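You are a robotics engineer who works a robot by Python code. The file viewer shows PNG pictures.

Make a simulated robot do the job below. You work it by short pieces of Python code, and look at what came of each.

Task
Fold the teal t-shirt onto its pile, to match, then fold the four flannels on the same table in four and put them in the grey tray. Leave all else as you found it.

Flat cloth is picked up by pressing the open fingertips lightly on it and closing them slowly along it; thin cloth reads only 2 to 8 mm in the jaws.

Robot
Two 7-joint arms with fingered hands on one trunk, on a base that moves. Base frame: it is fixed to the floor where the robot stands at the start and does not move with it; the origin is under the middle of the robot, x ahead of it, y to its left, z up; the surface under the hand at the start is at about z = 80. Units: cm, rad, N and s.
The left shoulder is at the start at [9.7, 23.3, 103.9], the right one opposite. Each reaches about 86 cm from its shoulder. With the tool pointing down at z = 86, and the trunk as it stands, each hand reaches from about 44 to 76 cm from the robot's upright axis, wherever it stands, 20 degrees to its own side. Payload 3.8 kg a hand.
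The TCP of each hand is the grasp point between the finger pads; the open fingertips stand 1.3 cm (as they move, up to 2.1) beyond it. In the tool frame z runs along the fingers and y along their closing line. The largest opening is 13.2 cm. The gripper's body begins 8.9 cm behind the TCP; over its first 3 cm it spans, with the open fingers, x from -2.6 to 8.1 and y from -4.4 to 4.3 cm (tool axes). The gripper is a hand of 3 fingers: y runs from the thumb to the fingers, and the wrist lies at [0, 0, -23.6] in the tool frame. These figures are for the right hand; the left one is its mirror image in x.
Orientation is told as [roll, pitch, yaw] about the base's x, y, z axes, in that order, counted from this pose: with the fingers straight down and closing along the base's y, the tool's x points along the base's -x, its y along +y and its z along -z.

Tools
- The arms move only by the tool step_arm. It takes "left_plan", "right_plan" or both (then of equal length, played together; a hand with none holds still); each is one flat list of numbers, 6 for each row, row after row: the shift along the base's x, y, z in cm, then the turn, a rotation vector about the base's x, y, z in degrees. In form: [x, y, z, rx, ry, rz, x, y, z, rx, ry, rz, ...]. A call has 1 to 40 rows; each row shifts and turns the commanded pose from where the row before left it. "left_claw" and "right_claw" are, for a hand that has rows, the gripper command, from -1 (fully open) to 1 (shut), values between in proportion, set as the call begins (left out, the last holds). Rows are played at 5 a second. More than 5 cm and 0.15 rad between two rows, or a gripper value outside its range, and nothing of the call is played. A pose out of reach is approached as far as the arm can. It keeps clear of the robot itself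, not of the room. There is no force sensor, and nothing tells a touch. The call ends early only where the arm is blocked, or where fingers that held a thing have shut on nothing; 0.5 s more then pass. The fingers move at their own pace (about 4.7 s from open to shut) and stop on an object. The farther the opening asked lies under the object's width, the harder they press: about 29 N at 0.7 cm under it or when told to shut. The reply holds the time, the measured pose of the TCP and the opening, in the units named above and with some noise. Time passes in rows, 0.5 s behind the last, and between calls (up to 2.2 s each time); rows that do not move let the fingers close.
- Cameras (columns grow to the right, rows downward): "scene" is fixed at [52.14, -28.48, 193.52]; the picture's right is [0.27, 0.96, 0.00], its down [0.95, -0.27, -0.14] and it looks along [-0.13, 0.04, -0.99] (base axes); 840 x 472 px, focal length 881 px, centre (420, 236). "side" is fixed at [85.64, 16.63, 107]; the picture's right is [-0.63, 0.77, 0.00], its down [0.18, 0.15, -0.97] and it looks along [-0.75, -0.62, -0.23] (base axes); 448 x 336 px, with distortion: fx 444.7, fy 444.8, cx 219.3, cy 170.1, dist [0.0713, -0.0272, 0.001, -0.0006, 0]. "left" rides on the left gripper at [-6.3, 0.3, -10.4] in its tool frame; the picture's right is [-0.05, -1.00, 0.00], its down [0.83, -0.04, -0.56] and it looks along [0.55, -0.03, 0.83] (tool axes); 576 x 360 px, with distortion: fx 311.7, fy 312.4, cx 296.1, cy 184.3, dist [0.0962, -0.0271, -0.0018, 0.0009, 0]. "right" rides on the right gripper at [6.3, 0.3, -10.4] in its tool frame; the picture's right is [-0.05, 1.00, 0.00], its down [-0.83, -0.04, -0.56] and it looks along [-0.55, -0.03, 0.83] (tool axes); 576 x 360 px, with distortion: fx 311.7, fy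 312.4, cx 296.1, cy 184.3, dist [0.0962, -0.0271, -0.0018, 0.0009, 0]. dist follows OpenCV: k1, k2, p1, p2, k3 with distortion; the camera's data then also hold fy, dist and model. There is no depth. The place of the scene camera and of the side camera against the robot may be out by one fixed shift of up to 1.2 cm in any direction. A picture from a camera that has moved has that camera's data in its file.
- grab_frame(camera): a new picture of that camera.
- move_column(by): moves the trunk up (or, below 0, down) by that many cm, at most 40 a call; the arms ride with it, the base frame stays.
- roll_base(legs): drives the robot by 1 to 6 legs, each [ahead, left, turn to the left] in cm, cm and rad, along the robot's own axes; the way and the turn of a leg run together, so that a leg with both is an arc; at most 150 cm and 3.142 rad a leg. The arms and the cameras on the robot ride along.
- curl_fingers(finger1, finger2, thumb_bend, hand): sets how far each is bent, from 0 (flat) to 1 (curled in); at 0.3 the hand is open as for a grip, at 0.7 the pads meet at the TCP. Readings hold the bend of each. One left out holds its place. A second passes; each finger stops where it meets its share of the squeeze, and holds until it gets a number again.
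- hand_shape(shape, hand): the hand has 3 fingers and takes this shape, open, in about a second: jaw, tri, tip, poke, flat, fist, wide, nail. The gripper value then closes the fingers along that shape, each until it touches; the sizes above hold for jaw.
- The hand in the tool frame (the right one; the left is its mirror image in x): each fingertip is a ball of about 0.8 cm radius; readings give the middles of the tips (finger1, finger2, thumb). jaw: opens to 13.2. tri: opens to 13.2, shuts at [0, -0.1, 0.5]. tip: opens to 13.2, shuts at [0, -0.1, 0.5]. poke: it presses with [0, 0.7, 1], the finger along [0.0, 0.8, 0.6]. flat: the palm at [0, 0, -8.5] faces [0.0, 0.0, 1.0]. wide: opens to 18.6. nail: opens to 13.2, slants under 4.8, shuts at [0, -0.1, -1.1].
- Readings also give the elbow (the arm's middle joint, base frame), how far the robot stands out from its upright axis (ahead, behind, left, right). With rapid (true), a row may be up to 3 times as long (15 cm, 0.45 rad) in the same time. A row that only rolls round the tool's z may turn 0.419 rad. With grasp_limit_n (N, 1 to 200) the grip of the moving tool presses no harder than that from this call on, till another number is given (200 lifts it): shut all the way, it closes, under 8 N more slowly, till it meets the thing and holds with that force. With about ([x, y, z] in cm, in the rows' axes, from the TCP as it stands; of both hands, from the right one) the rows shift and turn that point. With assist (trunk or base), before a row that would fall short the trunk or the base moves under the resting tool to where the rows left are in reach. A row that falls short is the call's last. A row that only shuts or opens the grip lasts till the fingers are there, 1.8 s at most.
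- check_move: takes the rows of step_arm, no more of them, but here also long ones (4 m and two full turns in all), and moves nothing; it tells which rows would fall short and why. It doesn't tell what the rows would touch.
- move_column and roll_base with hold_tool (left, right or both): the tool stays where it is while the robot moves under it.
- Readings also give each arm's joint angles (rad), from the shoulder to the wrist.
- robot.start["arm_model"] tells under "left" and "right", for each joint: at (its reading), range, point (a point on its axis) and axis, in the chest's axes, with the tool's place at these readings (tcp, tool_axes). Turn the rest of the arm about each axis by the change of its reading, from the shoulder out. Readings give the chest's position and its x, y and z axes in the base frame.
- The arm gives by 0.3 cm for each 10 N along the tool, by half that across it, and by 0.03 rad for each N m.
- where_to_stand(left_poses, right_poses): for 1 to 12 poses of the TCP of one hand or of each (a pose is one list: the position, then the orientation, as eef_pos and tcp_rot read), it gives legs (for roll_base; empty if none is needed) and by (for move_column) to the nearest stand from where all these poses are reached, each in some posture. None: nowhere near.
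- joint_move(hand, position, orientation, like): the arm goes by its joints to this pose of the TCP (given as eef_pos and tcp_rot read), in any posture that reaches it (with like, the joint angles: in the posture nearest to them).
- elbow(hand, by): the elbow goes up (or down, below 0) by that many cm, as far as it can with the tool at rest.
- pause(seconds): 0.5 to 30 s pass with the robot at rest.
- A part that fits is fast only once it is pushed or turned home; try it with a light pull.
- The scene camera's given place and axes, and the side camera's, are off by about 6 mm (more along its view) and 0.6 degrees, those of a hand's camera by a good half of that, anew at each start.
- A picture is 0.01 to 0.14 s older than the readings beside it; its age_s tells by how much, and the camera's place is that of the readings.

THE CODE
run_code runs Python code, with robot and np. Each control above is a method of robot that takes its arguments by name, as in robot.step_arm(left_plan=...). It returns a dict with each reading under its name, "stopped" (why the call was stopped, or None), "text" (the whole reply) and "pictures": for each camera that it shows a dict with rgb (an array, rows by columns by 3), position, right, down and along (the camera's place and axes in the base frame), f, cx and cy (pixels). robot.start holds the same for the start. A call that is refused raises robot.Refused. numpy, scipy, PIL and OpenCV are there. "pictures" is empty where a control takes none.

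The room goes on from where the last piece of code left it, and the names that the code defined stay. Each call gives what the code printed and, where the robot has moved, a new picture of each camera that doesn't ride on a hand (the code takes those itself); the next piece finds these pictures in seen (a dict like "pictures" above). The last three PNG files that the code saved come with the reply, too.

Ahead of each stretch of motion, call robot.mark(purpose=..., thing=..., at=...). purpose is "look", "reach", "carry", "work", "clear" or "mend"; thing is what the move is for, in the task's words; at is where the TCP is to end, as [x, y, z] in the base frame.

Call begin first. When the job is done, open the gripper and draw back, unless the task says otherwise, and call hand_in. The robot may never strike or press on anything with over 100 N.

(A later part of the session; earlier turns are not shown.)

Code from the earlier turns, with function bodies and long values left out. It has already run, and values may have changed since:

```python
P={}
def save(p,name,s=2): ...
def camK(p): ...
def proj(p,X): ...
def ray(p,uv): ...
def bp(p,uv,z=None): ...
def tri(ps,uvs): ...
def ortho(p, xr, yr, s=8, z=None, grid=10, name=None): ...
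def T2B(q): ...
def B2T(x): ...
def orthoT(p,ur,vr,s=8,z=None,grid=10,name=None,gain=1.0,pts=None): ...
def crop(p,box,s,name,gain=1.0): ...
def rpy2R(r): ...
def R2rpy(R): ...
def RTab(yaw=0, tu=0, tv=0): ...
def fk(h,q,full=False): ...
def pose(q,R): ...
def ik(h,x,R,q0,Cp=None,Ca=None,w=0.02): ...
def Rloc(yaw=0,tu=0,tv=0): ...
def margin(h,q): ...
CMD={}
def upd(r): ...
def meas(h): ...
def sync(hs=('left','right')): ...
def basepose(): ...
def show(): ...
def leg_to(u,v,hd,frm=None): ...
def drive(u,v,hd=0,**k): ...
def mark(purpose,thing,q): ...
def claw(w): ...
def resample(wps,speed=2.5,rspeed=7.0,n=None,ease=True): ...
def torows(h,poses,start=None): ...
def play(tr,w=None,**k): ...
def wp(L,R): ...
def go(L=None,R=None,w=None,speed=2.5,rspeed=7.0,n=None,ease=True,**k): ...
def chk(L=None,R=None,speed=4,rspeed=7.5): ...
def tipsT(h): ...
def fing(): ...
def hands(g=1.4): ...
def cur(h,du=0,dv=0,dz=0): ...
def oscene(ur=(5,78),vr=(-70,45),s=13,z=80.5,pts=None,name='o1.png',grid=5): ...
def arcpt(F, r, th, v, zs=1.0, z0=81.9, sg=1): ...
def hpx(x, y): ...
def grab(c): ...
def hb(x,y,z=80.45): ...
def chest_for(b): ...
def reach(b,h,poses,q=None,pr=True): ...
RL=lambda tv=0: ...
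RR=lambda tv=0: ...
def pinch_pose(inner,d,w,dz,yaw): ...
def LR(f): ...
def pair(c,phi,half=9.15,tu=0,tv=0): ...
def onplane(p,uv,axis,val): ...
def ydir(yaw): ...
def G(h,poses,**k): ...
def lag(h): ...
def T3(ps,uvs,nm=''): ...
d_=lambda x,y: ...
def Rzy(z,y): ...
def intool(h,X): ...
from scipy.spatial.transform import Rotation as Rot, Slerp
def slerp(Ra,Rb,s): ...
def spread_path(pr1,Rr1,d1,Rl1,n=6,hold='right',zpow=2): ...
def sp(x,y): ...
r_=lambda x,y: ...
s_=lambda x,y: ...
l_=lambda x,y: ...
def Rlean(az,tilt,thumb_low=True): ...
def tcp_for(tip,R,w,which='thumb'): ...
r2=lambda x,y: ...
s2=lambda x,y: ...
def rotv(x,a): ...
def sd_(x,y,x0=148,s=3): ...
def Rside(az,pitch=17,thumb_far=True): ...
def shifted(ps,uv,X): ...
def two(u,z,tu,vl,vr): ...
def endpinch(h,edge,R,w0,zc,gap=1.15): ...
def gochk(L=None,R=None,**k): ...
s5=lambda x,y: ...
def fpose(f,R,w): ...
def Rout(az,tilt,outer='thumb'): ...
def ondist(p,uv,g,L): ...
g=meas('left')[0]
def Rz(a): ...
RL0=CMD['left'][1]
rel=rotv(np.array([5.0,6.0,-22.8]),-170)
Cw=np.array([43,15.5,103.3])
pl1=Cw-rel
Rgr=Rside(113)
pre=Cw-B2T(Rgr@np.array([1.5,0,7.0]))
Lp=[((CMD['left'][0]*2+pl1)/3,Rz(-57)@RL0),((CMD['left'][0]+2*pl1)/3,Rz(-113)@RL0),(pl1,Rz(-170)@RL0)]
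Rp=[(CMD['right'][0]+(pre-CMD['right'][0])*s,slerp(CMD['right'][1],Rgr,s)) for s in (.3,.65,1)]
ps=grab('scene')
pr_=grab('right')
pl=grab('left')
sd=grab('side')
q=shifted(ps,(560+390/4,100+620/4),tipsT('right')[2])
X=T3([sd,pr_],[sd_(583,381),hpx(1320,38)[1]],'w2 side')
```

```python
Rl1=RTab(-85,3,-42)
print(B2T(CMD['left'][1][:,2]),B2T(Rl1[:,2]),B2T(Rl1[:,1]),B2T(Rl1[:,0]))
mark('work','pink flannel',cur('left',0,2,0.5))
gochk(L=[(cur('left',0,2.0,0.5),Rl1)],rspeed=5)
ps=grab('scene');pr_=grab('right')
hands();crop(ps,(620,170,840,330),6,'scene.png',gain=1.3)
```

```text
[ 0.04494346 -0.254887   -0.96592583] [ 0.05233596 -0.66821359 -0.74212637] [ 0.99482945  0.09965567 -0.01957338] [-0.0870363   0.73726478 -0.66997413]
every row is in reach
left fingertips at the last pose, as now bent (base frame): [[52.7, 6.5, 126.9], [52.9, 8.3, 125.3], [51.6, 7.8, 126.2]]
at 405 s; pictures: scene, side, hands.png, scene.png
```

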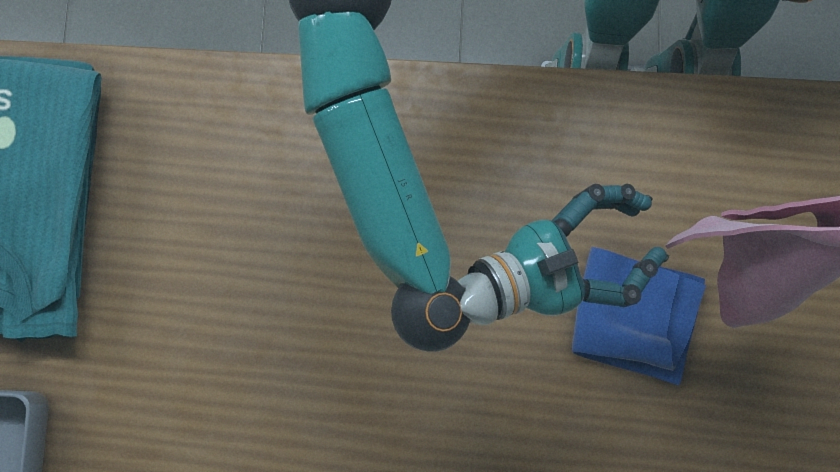

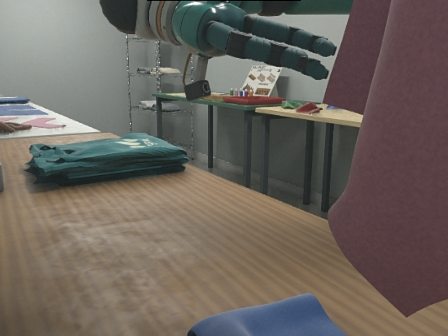

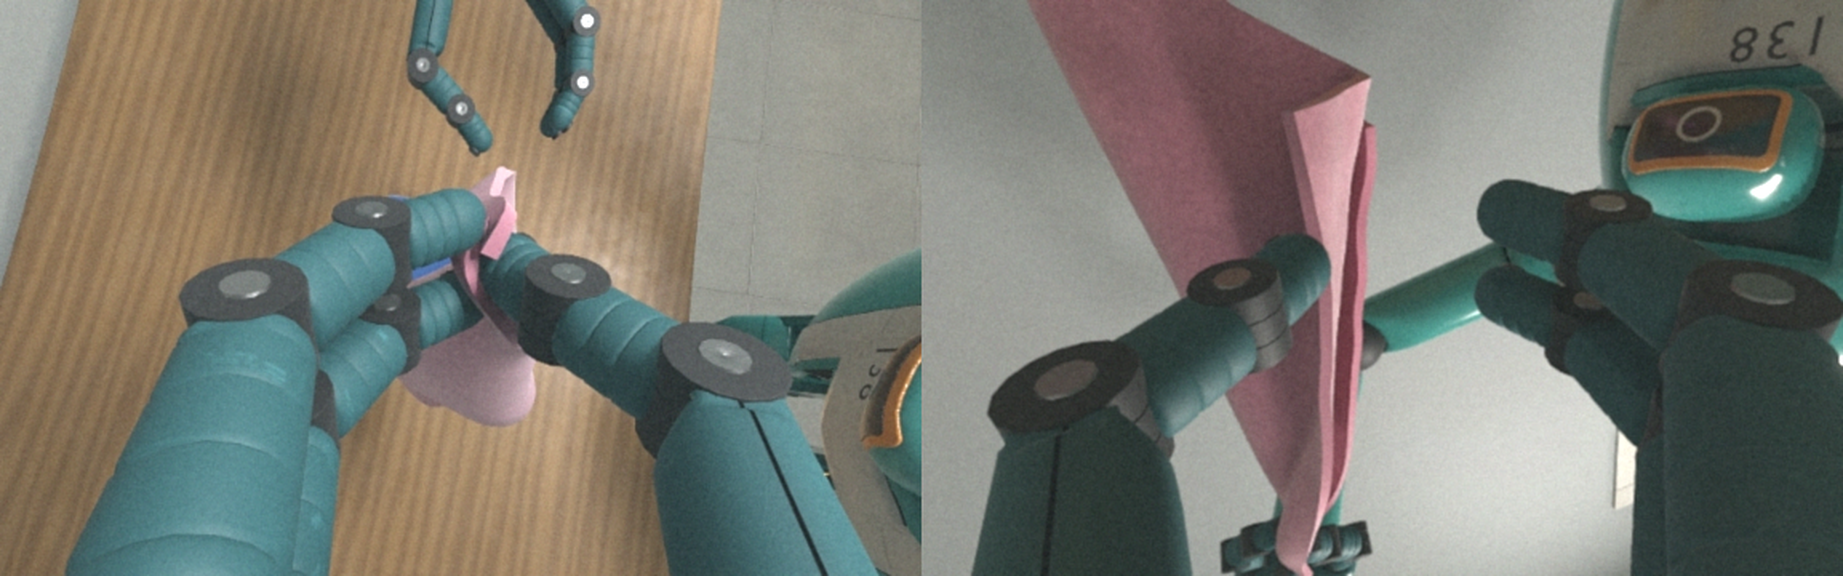

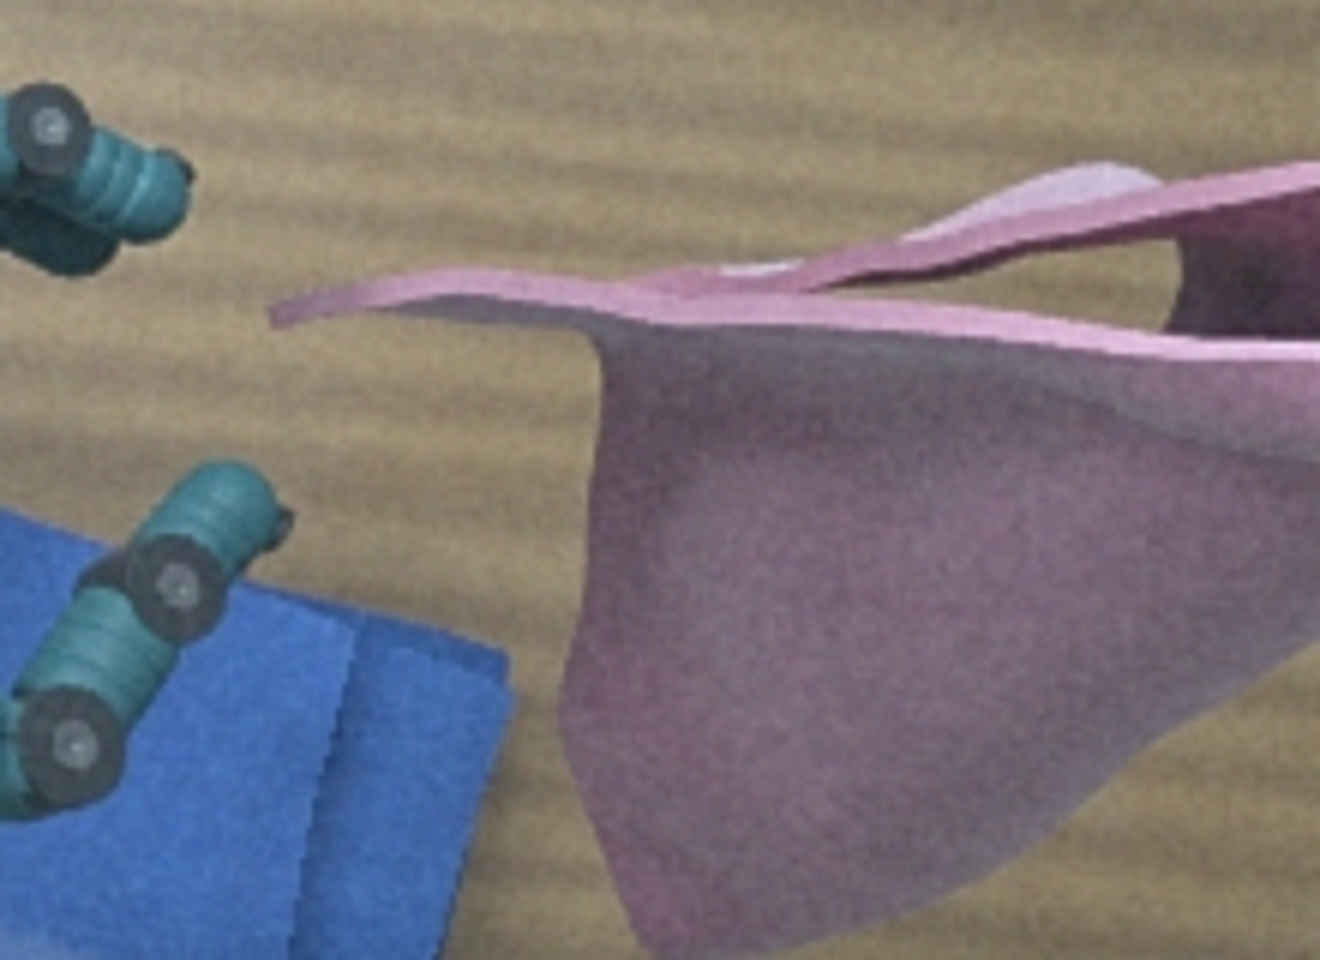

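```python
ps=grab('scene');pr_=grab('right');sd=grab('side')
crop(pr_,(180,0,380,200),6,'r.png',gain=1.5);crop(ps,(620,170,780,290),8,'scene.png',gain=1.3);crop(sd,(280,20,400,140),8,'side.png',gain=1.6)
```

```text
at 407 s; pictures: r.png, scene.png, side.png
```

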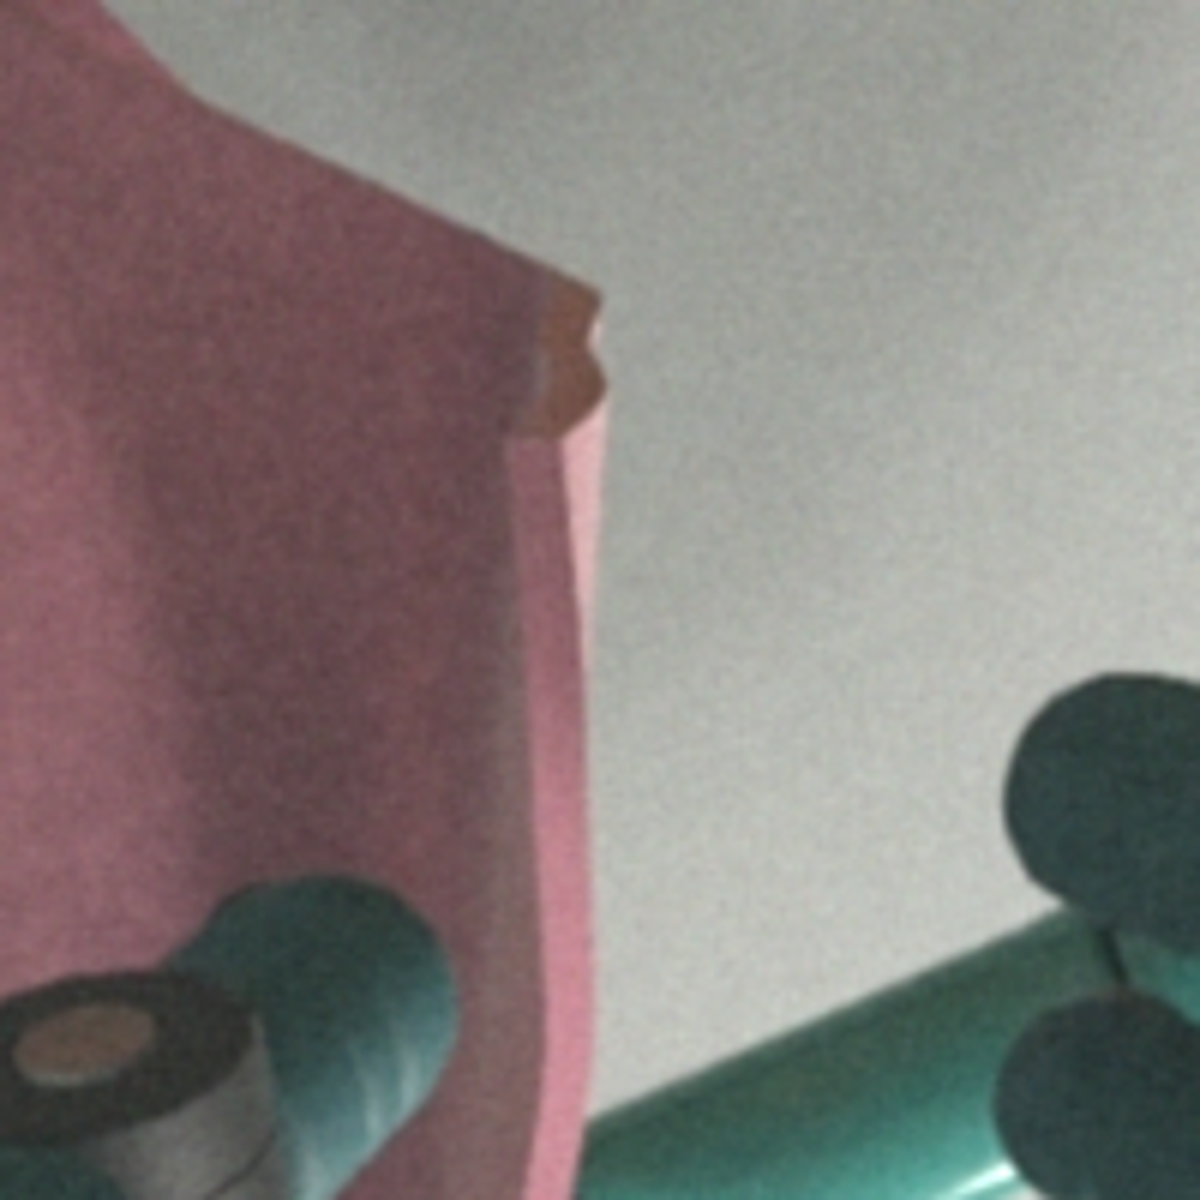

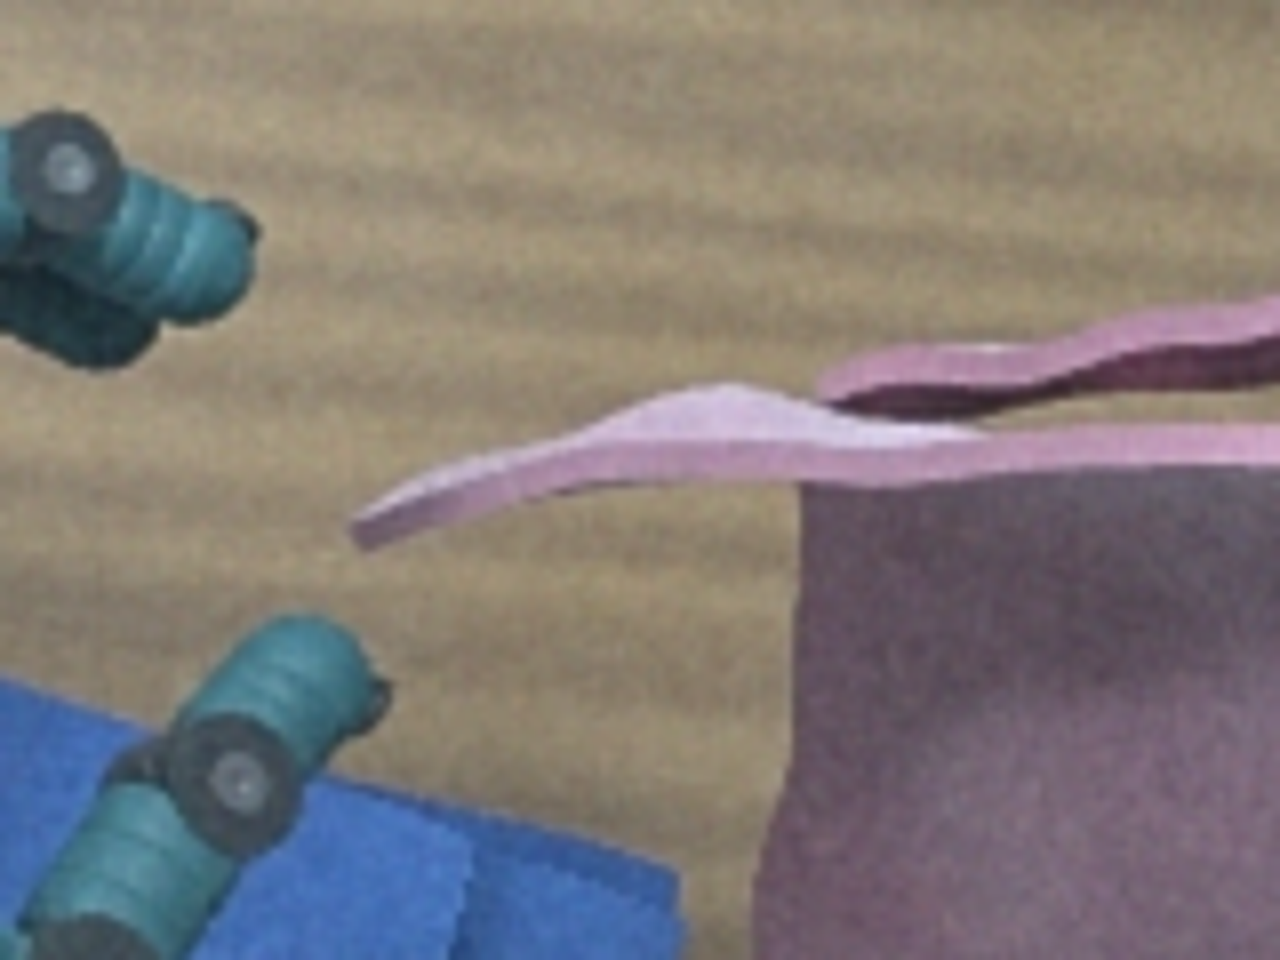

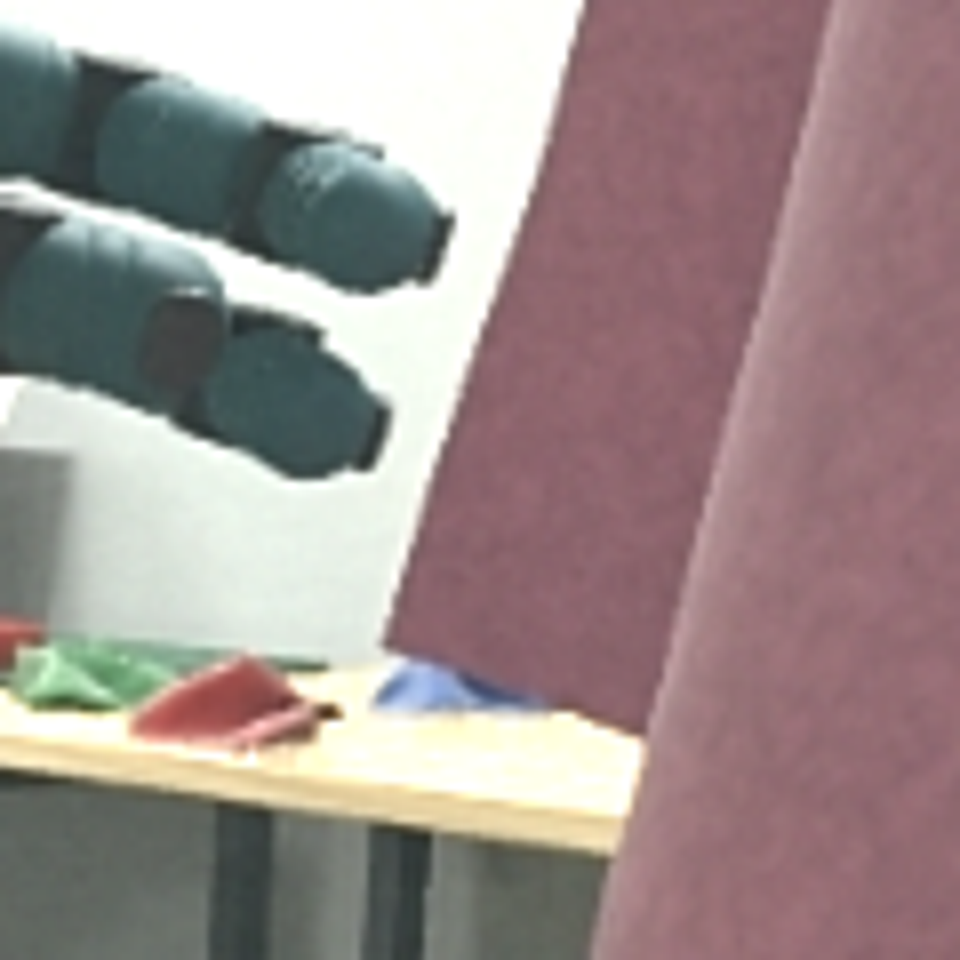

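```python
q=shifted(ps,(620+305/8,170+675/8),tipsT('right')[2])
X=T3([q,pr_],[(620+358/8,170+537/8),(180+535/6,437/6)],'w2');At=intool('right',X);print(At)
X2=T3([sd,pr_],[(280+385/8,20+643/8),(180+535/6,437/6)],'w2 side');print(intool('right',X2))
pR,RRm=meas('right')
d=np.array([At[0]-1.6,At[1]+0.3,At[2]+1.3]);print(d)
if np.abs(d[:2]).max()<2.5 and 4<d[2]<8.5:
    g1=CMD['right'][0]+B2T(RRm@(d*[1,1,.4]));gp=CMD['right'][0]+B2T(RRm@d)
    mark('reach','pink flannel',gp)
    gochk(R=[g1,gp],speed=2.2)
    go(R=[gp],w=0,n=3)
    show();hands()
    crop(grab('scene'),(620,170,780,290),8,'scene.png',gain=1.3);crop(grab('side'),(280,20,400,140),8,'side.png',gain=1.6)
```

```text
shift [ 0.77 -0.83 -0.32]
w2 [ 45.6  12.7 103.1] [0.12 0.12]
[ 2.7 -1.1  3.7]
w2 side [ 45.3  13.2 103.4] [0.36 0.36]
[ 2.3 -1.   4.1]
[ 1.1 -0.8  5. ]
every row is in reach
right fingertips at the last pose, as now bent (base frame): [[44.2, -0.9, 103.0], [44.2, -0.2, 105.3], [49.5, -0.2, 104.2]]
left [ 46.94  24.25 126.44] cmd [ 46.88  24.28 126.6 ] z [ 0.05 -0.66 -0.75] y [ 1.    0.09 -0.02] w 0.0 q [ 1.93  0.87 -0.95  1.46 -1.04  1.36 -1.88]
right [ 44.62  14.25 104.32] cmd [ 44.45  14.17 104.29] z [-0.37  0.88 -0.29] y [-0.92 -0.39  0.  ] w 0.0 q [ 1.42  1.18 -1.38  1.41 -0.19  1.36 -0.19]
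base [ 0.5 27.2  0.4] t 411.6 chest [8.22, 26.0, 117.33]
at 412 s; pictures: scene, side, hands.png, scene.png, side.png
```

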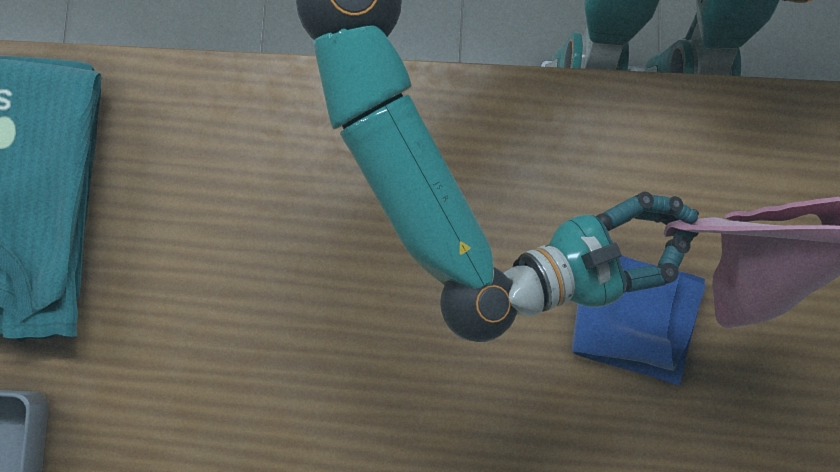

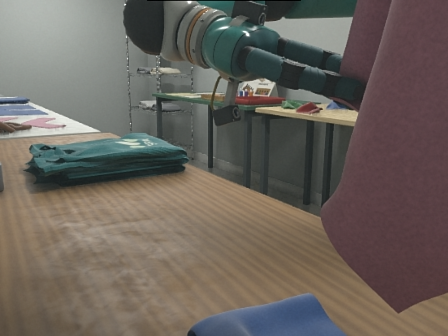

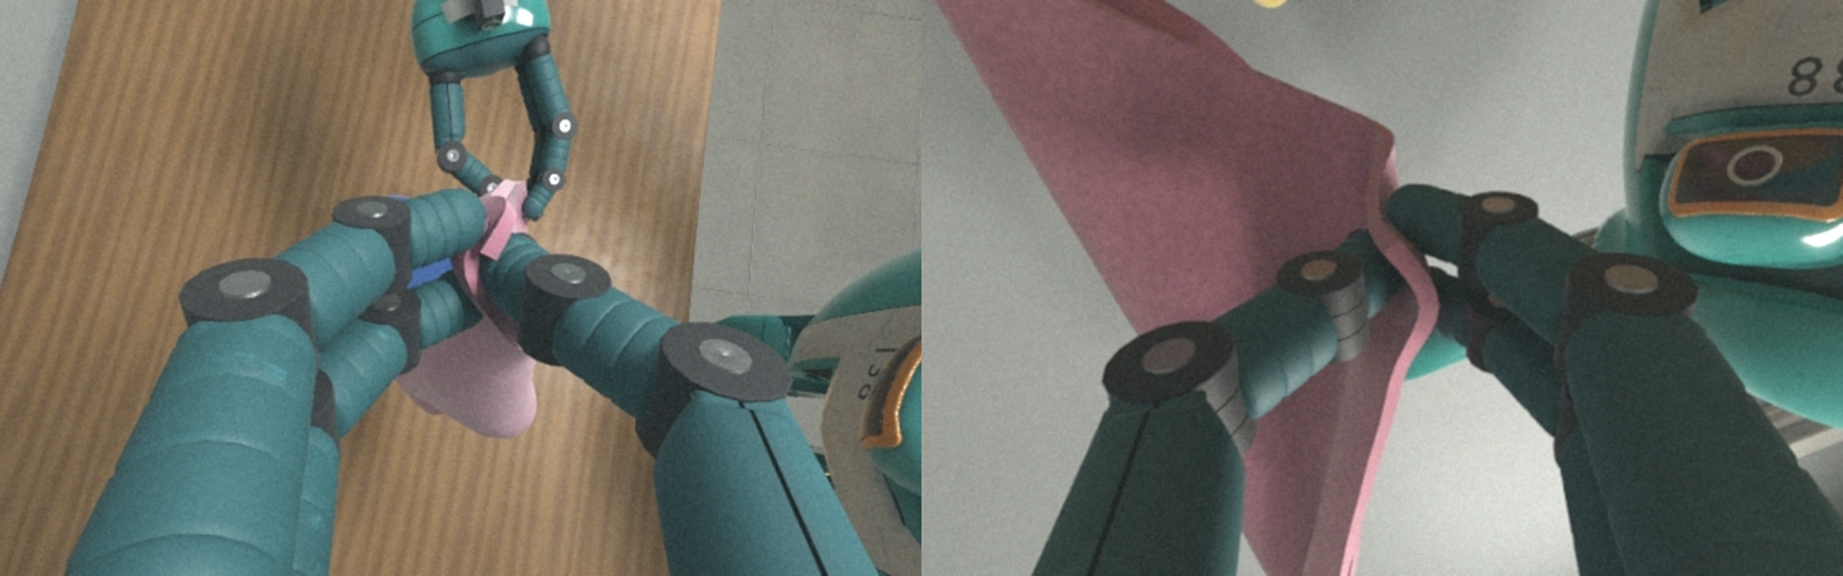

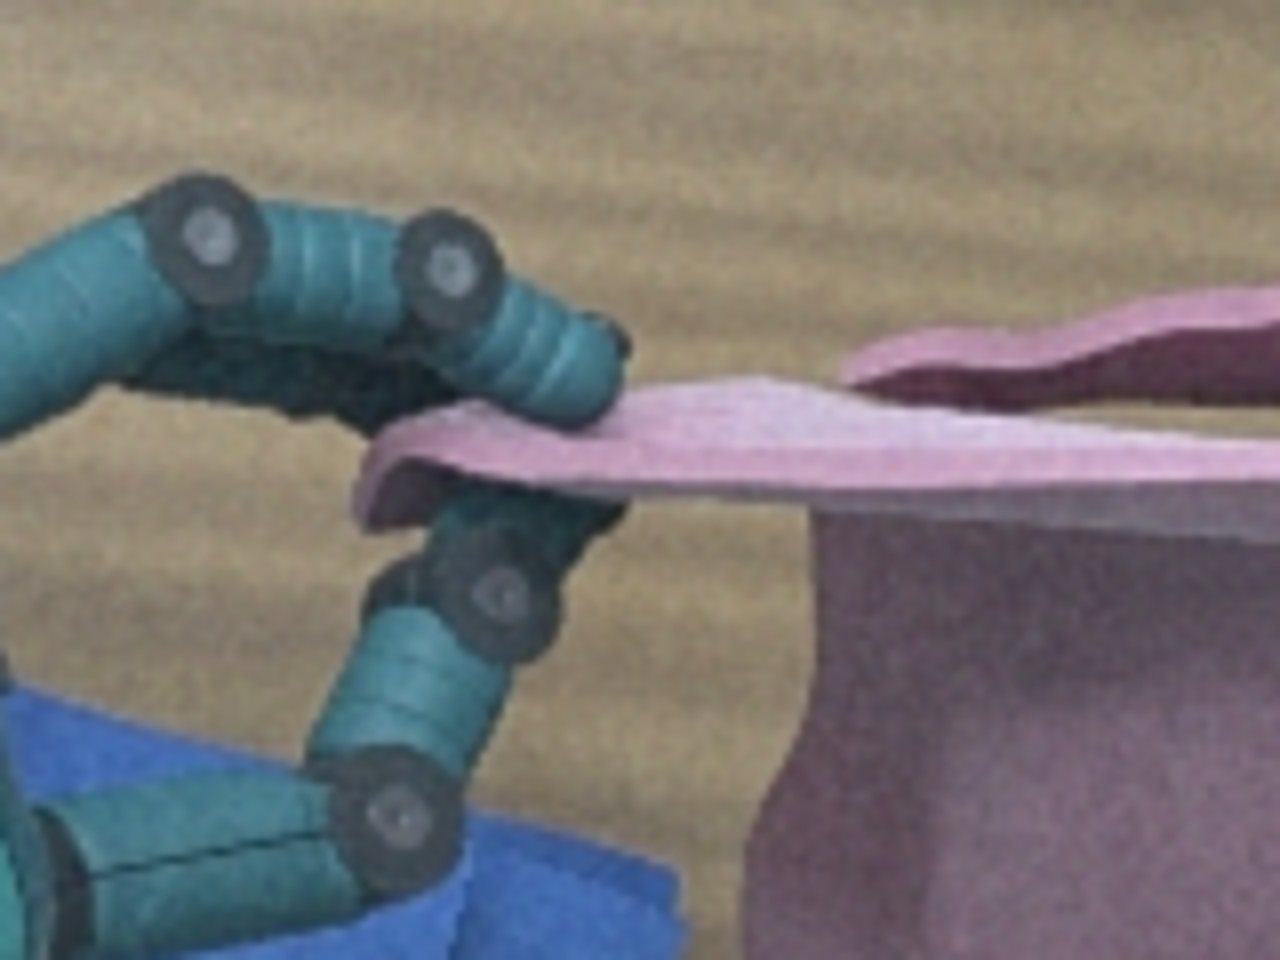

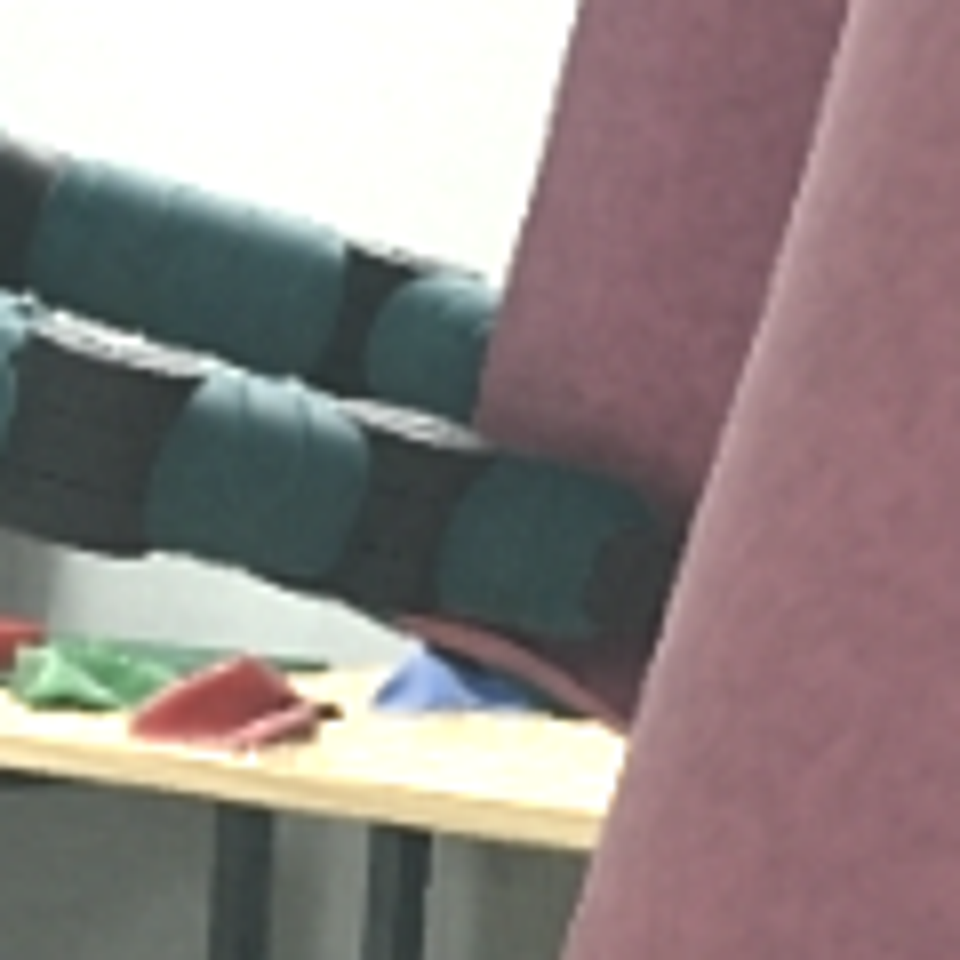

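```python
RlS=RTab(-90,0,-55)
Lp,Rp=spread_path((41,24.5,114),RlS,(0,-25,0),RTab(90),hold='left',zpow=1.8)
for a,b in zip(Lp,Rp): print(a[0].round(1),b[0].round(1))
mark('work','pink flannel',Lp[-1][0])
gochk(Lp,Rp,speed=2.8,rspeed=7)
show();hands()
```

```text
[ 45.9  24.3 126.1] [ 43.8  10.3 106.4]
[ 44.9  24.4 124.9] [ 43.1   7.  108.3]
[ 43.9  24.4 123. ] [ 42.5   4.2 110. ]
[ 43.   24.4 120.5] [ 42.    2.  111.6]
[ 42.   24.5 117.5] [ 41.5   0.4 112.9]
[ 41.   24.5 114. ] [ 41.   -0.5 114. ]
every row is in reach
left fingertips at the last pose, as now bent (base frame): [[47.1, 8.7, 114.6], [47.4, 10.1, 112.6], [46.0, 9.9, 113.7]]
right fingertips at the last pose, as now bent (base frame): [[38.1, -14.6, 113.4], [38.7, -12.3, 113.4], [39.5, -13.8, 113.5]]
left [ 41.01  24.26 113.87] cmd [ 41.   24.5 114. ] z [-0.   -0.82 -0.57] y [ 1.   -0.01  0.  ] w 0.0 q [ 1.5   1.03 -0.9   1.97 -1.13  0.92 -1.95]
right [ 41.21  -0.23 114.04] cmd [ 41.   -0.5 114. ] z [ 0.    0.01 -1.  ] y [-1. -0. -0.] w 0.0 q [ 2.11  1.47 -1.51  1.87 -1.1   1.68  0.86]
base [ 0.5 27.2  0.4] t 415.6 chest [8.22, 25.99, 117.34]
at 416 s; pictures: scene, side, hands.png
```

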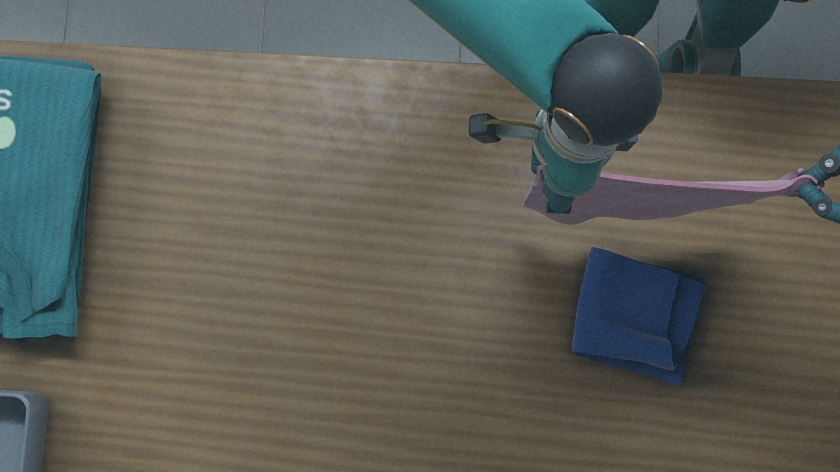

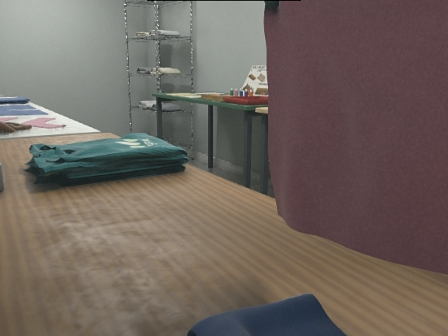

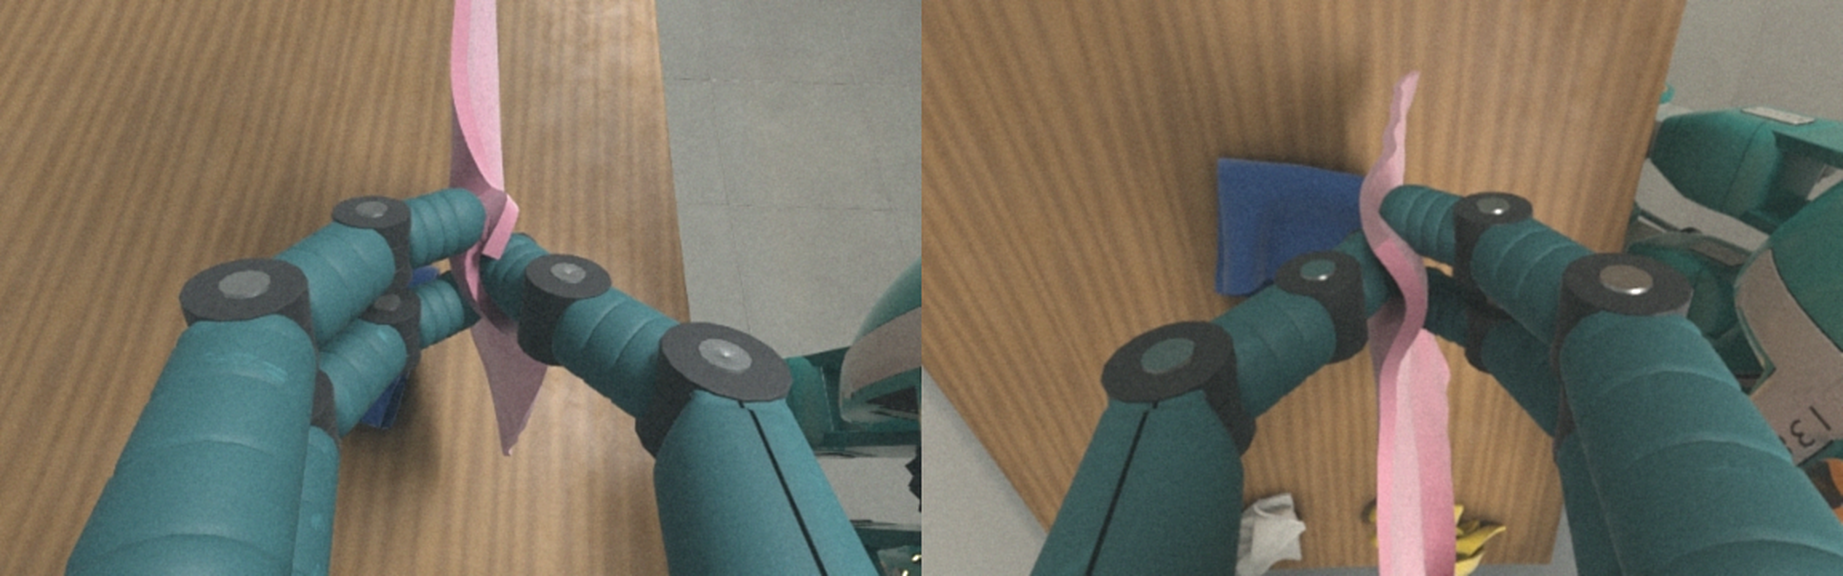

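```python
mark('carry','pink flannel',(41,-5,114))
go([cur('left',0,-0.55,0)],[cur('right',0,0.55,0)],n=2)
drive(0.5,-2,0)
show();hands()
crop(grab('side'),(100,0,400,336),3,'side.png',gain=1.5)
```

```text
left [ 41.01  -5.6  113.84] cmd [ 41.01  -5.6  113.84] z [-0.01 -0.82 -0.58] y [ 1.   -0.01 -0.  ] w 0.0 q [ 1.51  1.02 -0.9   1.96 -1.14  0.92 -1.94]
right [ 40.95 -29.33 113.98] cmd [ 40.95 -29.33 113.98] z [ 0.    0.01 -1.  ] y [-1.    0.01 -0.  ] w 0.0 q [ 2.11  1.46 -1.51  1.87 -1.1   1.68  0.86]
base [ 0.1 -2.  -0.2] t 420.0 chest [-1.13, -1.57, 117.35]
at 421 s; pictures: scene, side, hands.png, side.png
```

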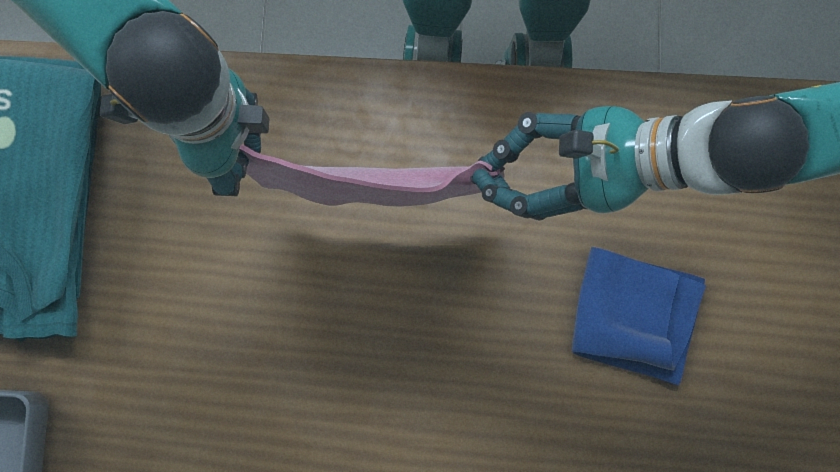

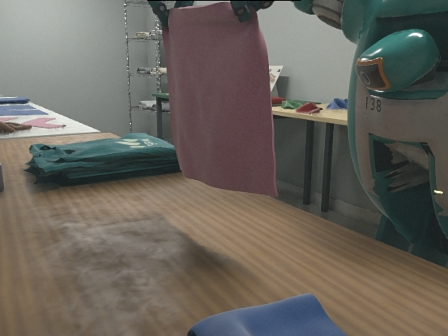

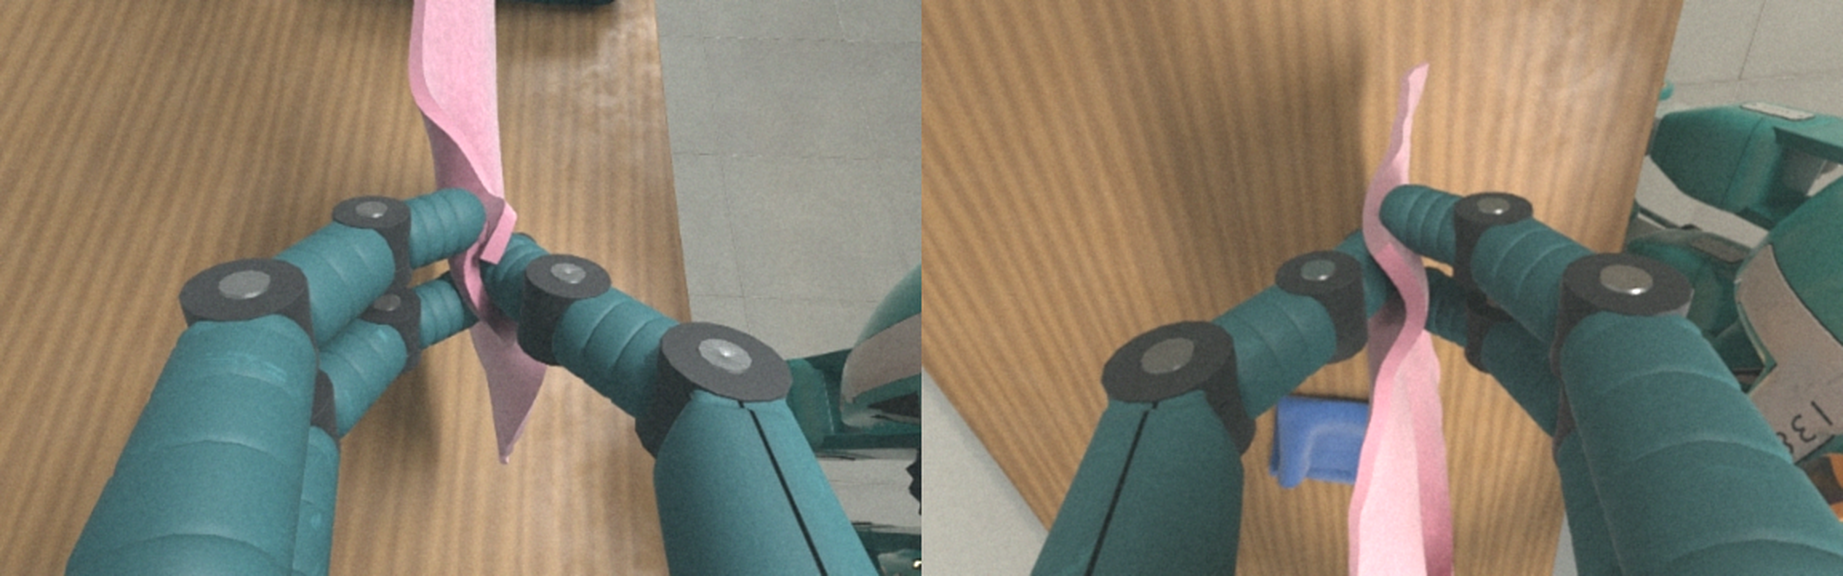

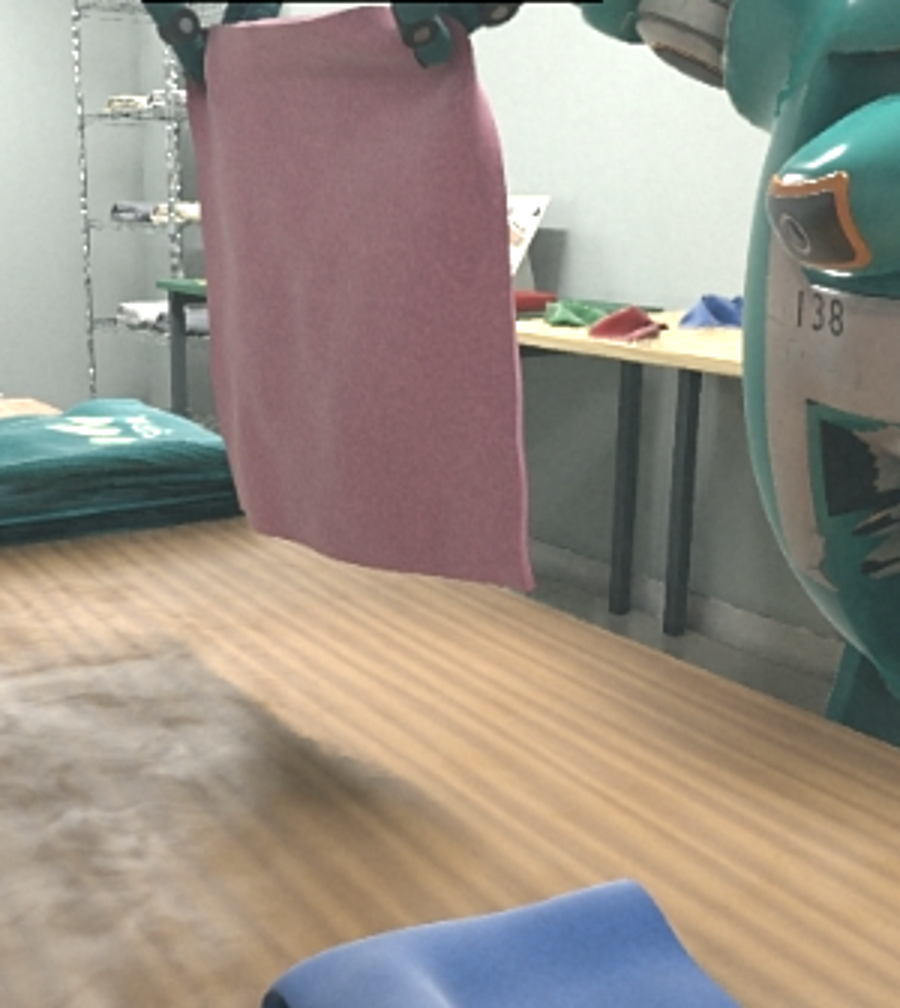

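```python
sd=P['side']
cl=T3([sd,P['left']],[(535/3+100,590/3),hpx(505,462)[1]],'left low')
cr=T3([sd,P['right']],[(250/3+100,530/3),hpx(1427,64)[1]],'right low')
print(cl-meas('left')[0],cr-meas('right')[0],np.linalg.norm(cl-cr))
```

```text
left low [37.8 -2.3 89.4] [0.08 0.08]
right low [ 38.9 -28.7  86.8] [0.05 0.05]
[ -3.1881112    3.32033937 -24.41004844] [ -2.09096279   0.58289395 -27.22210596] 26.61597599395554
at 421 s; pictures: none, as the robot has not moved
```

```python
def Rv(t):  # lean toward +u by t degrees (turn about v)
    return Rot.from_rotvec(T2B(np.array([0,-1.,0]))*np.radians(t)).as_matrix()
print(np.allclose(Rv(30)@RTab(90),RTab(90,30),atol=1e-6))
vl,vr=-5.6,-29.4
Lp=[((42,vl,106.8),RlS),((45,vl,103.4),RlS),((52,vl,97),RlS),((58.5,vl,90.8),Rv(5)@RlS)]
Rp=[((42,vr,109.4),RTab(90)),((45,vr,106),RTab(90)),((52,vr,99.6),RTab(90)),((58.5,vr,93.4),RTab(90,5))]
mark('work','pink flannel',Lp[-1][0])
gochk(Lp,Rp,speed=2.4)
show();hands()
oscene((30,70),(-45,10),20)
```

```text
True
every row is in reach
left fingertips at the last pose, as now bent (base frame): [[54.0, -25.2, 91.6], [54.4, -23.9, 89.6], [53.0, -24.1, 90.5]]
right fingertips at the last pose, as now bent (base frame): [[45.4, -47.5, 92.8], [45.9, -45.1, 92.8], [46.7, -46.7, 93.0]]
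left [58.44 -5.36 90.79] cmd [58.5 -5.6 90.8] z [ 0.05 -0.82 -0.57] y [1.   0.   0.08] w 0.0 q [ 1.25  0.58 -0.96  1.09 -1.14  0.95 -2.8 ]
right [ 58.45 -29.13  93.4 ] cmd [ 58.5 -29.4  93.4] z [ 0.08  0.   -1.  ] y [-1.   -0.   -0.08] w 0.0 q [ 1.72  1.03 -1.62  1.3  -1.37  1.26  0.59]
base [-0.  -1.6  0.2] t 424.4 chest [-1.09, -1.35, 117.36]
at 424 s; pictures: scene, side, hands.png, o1.png
```

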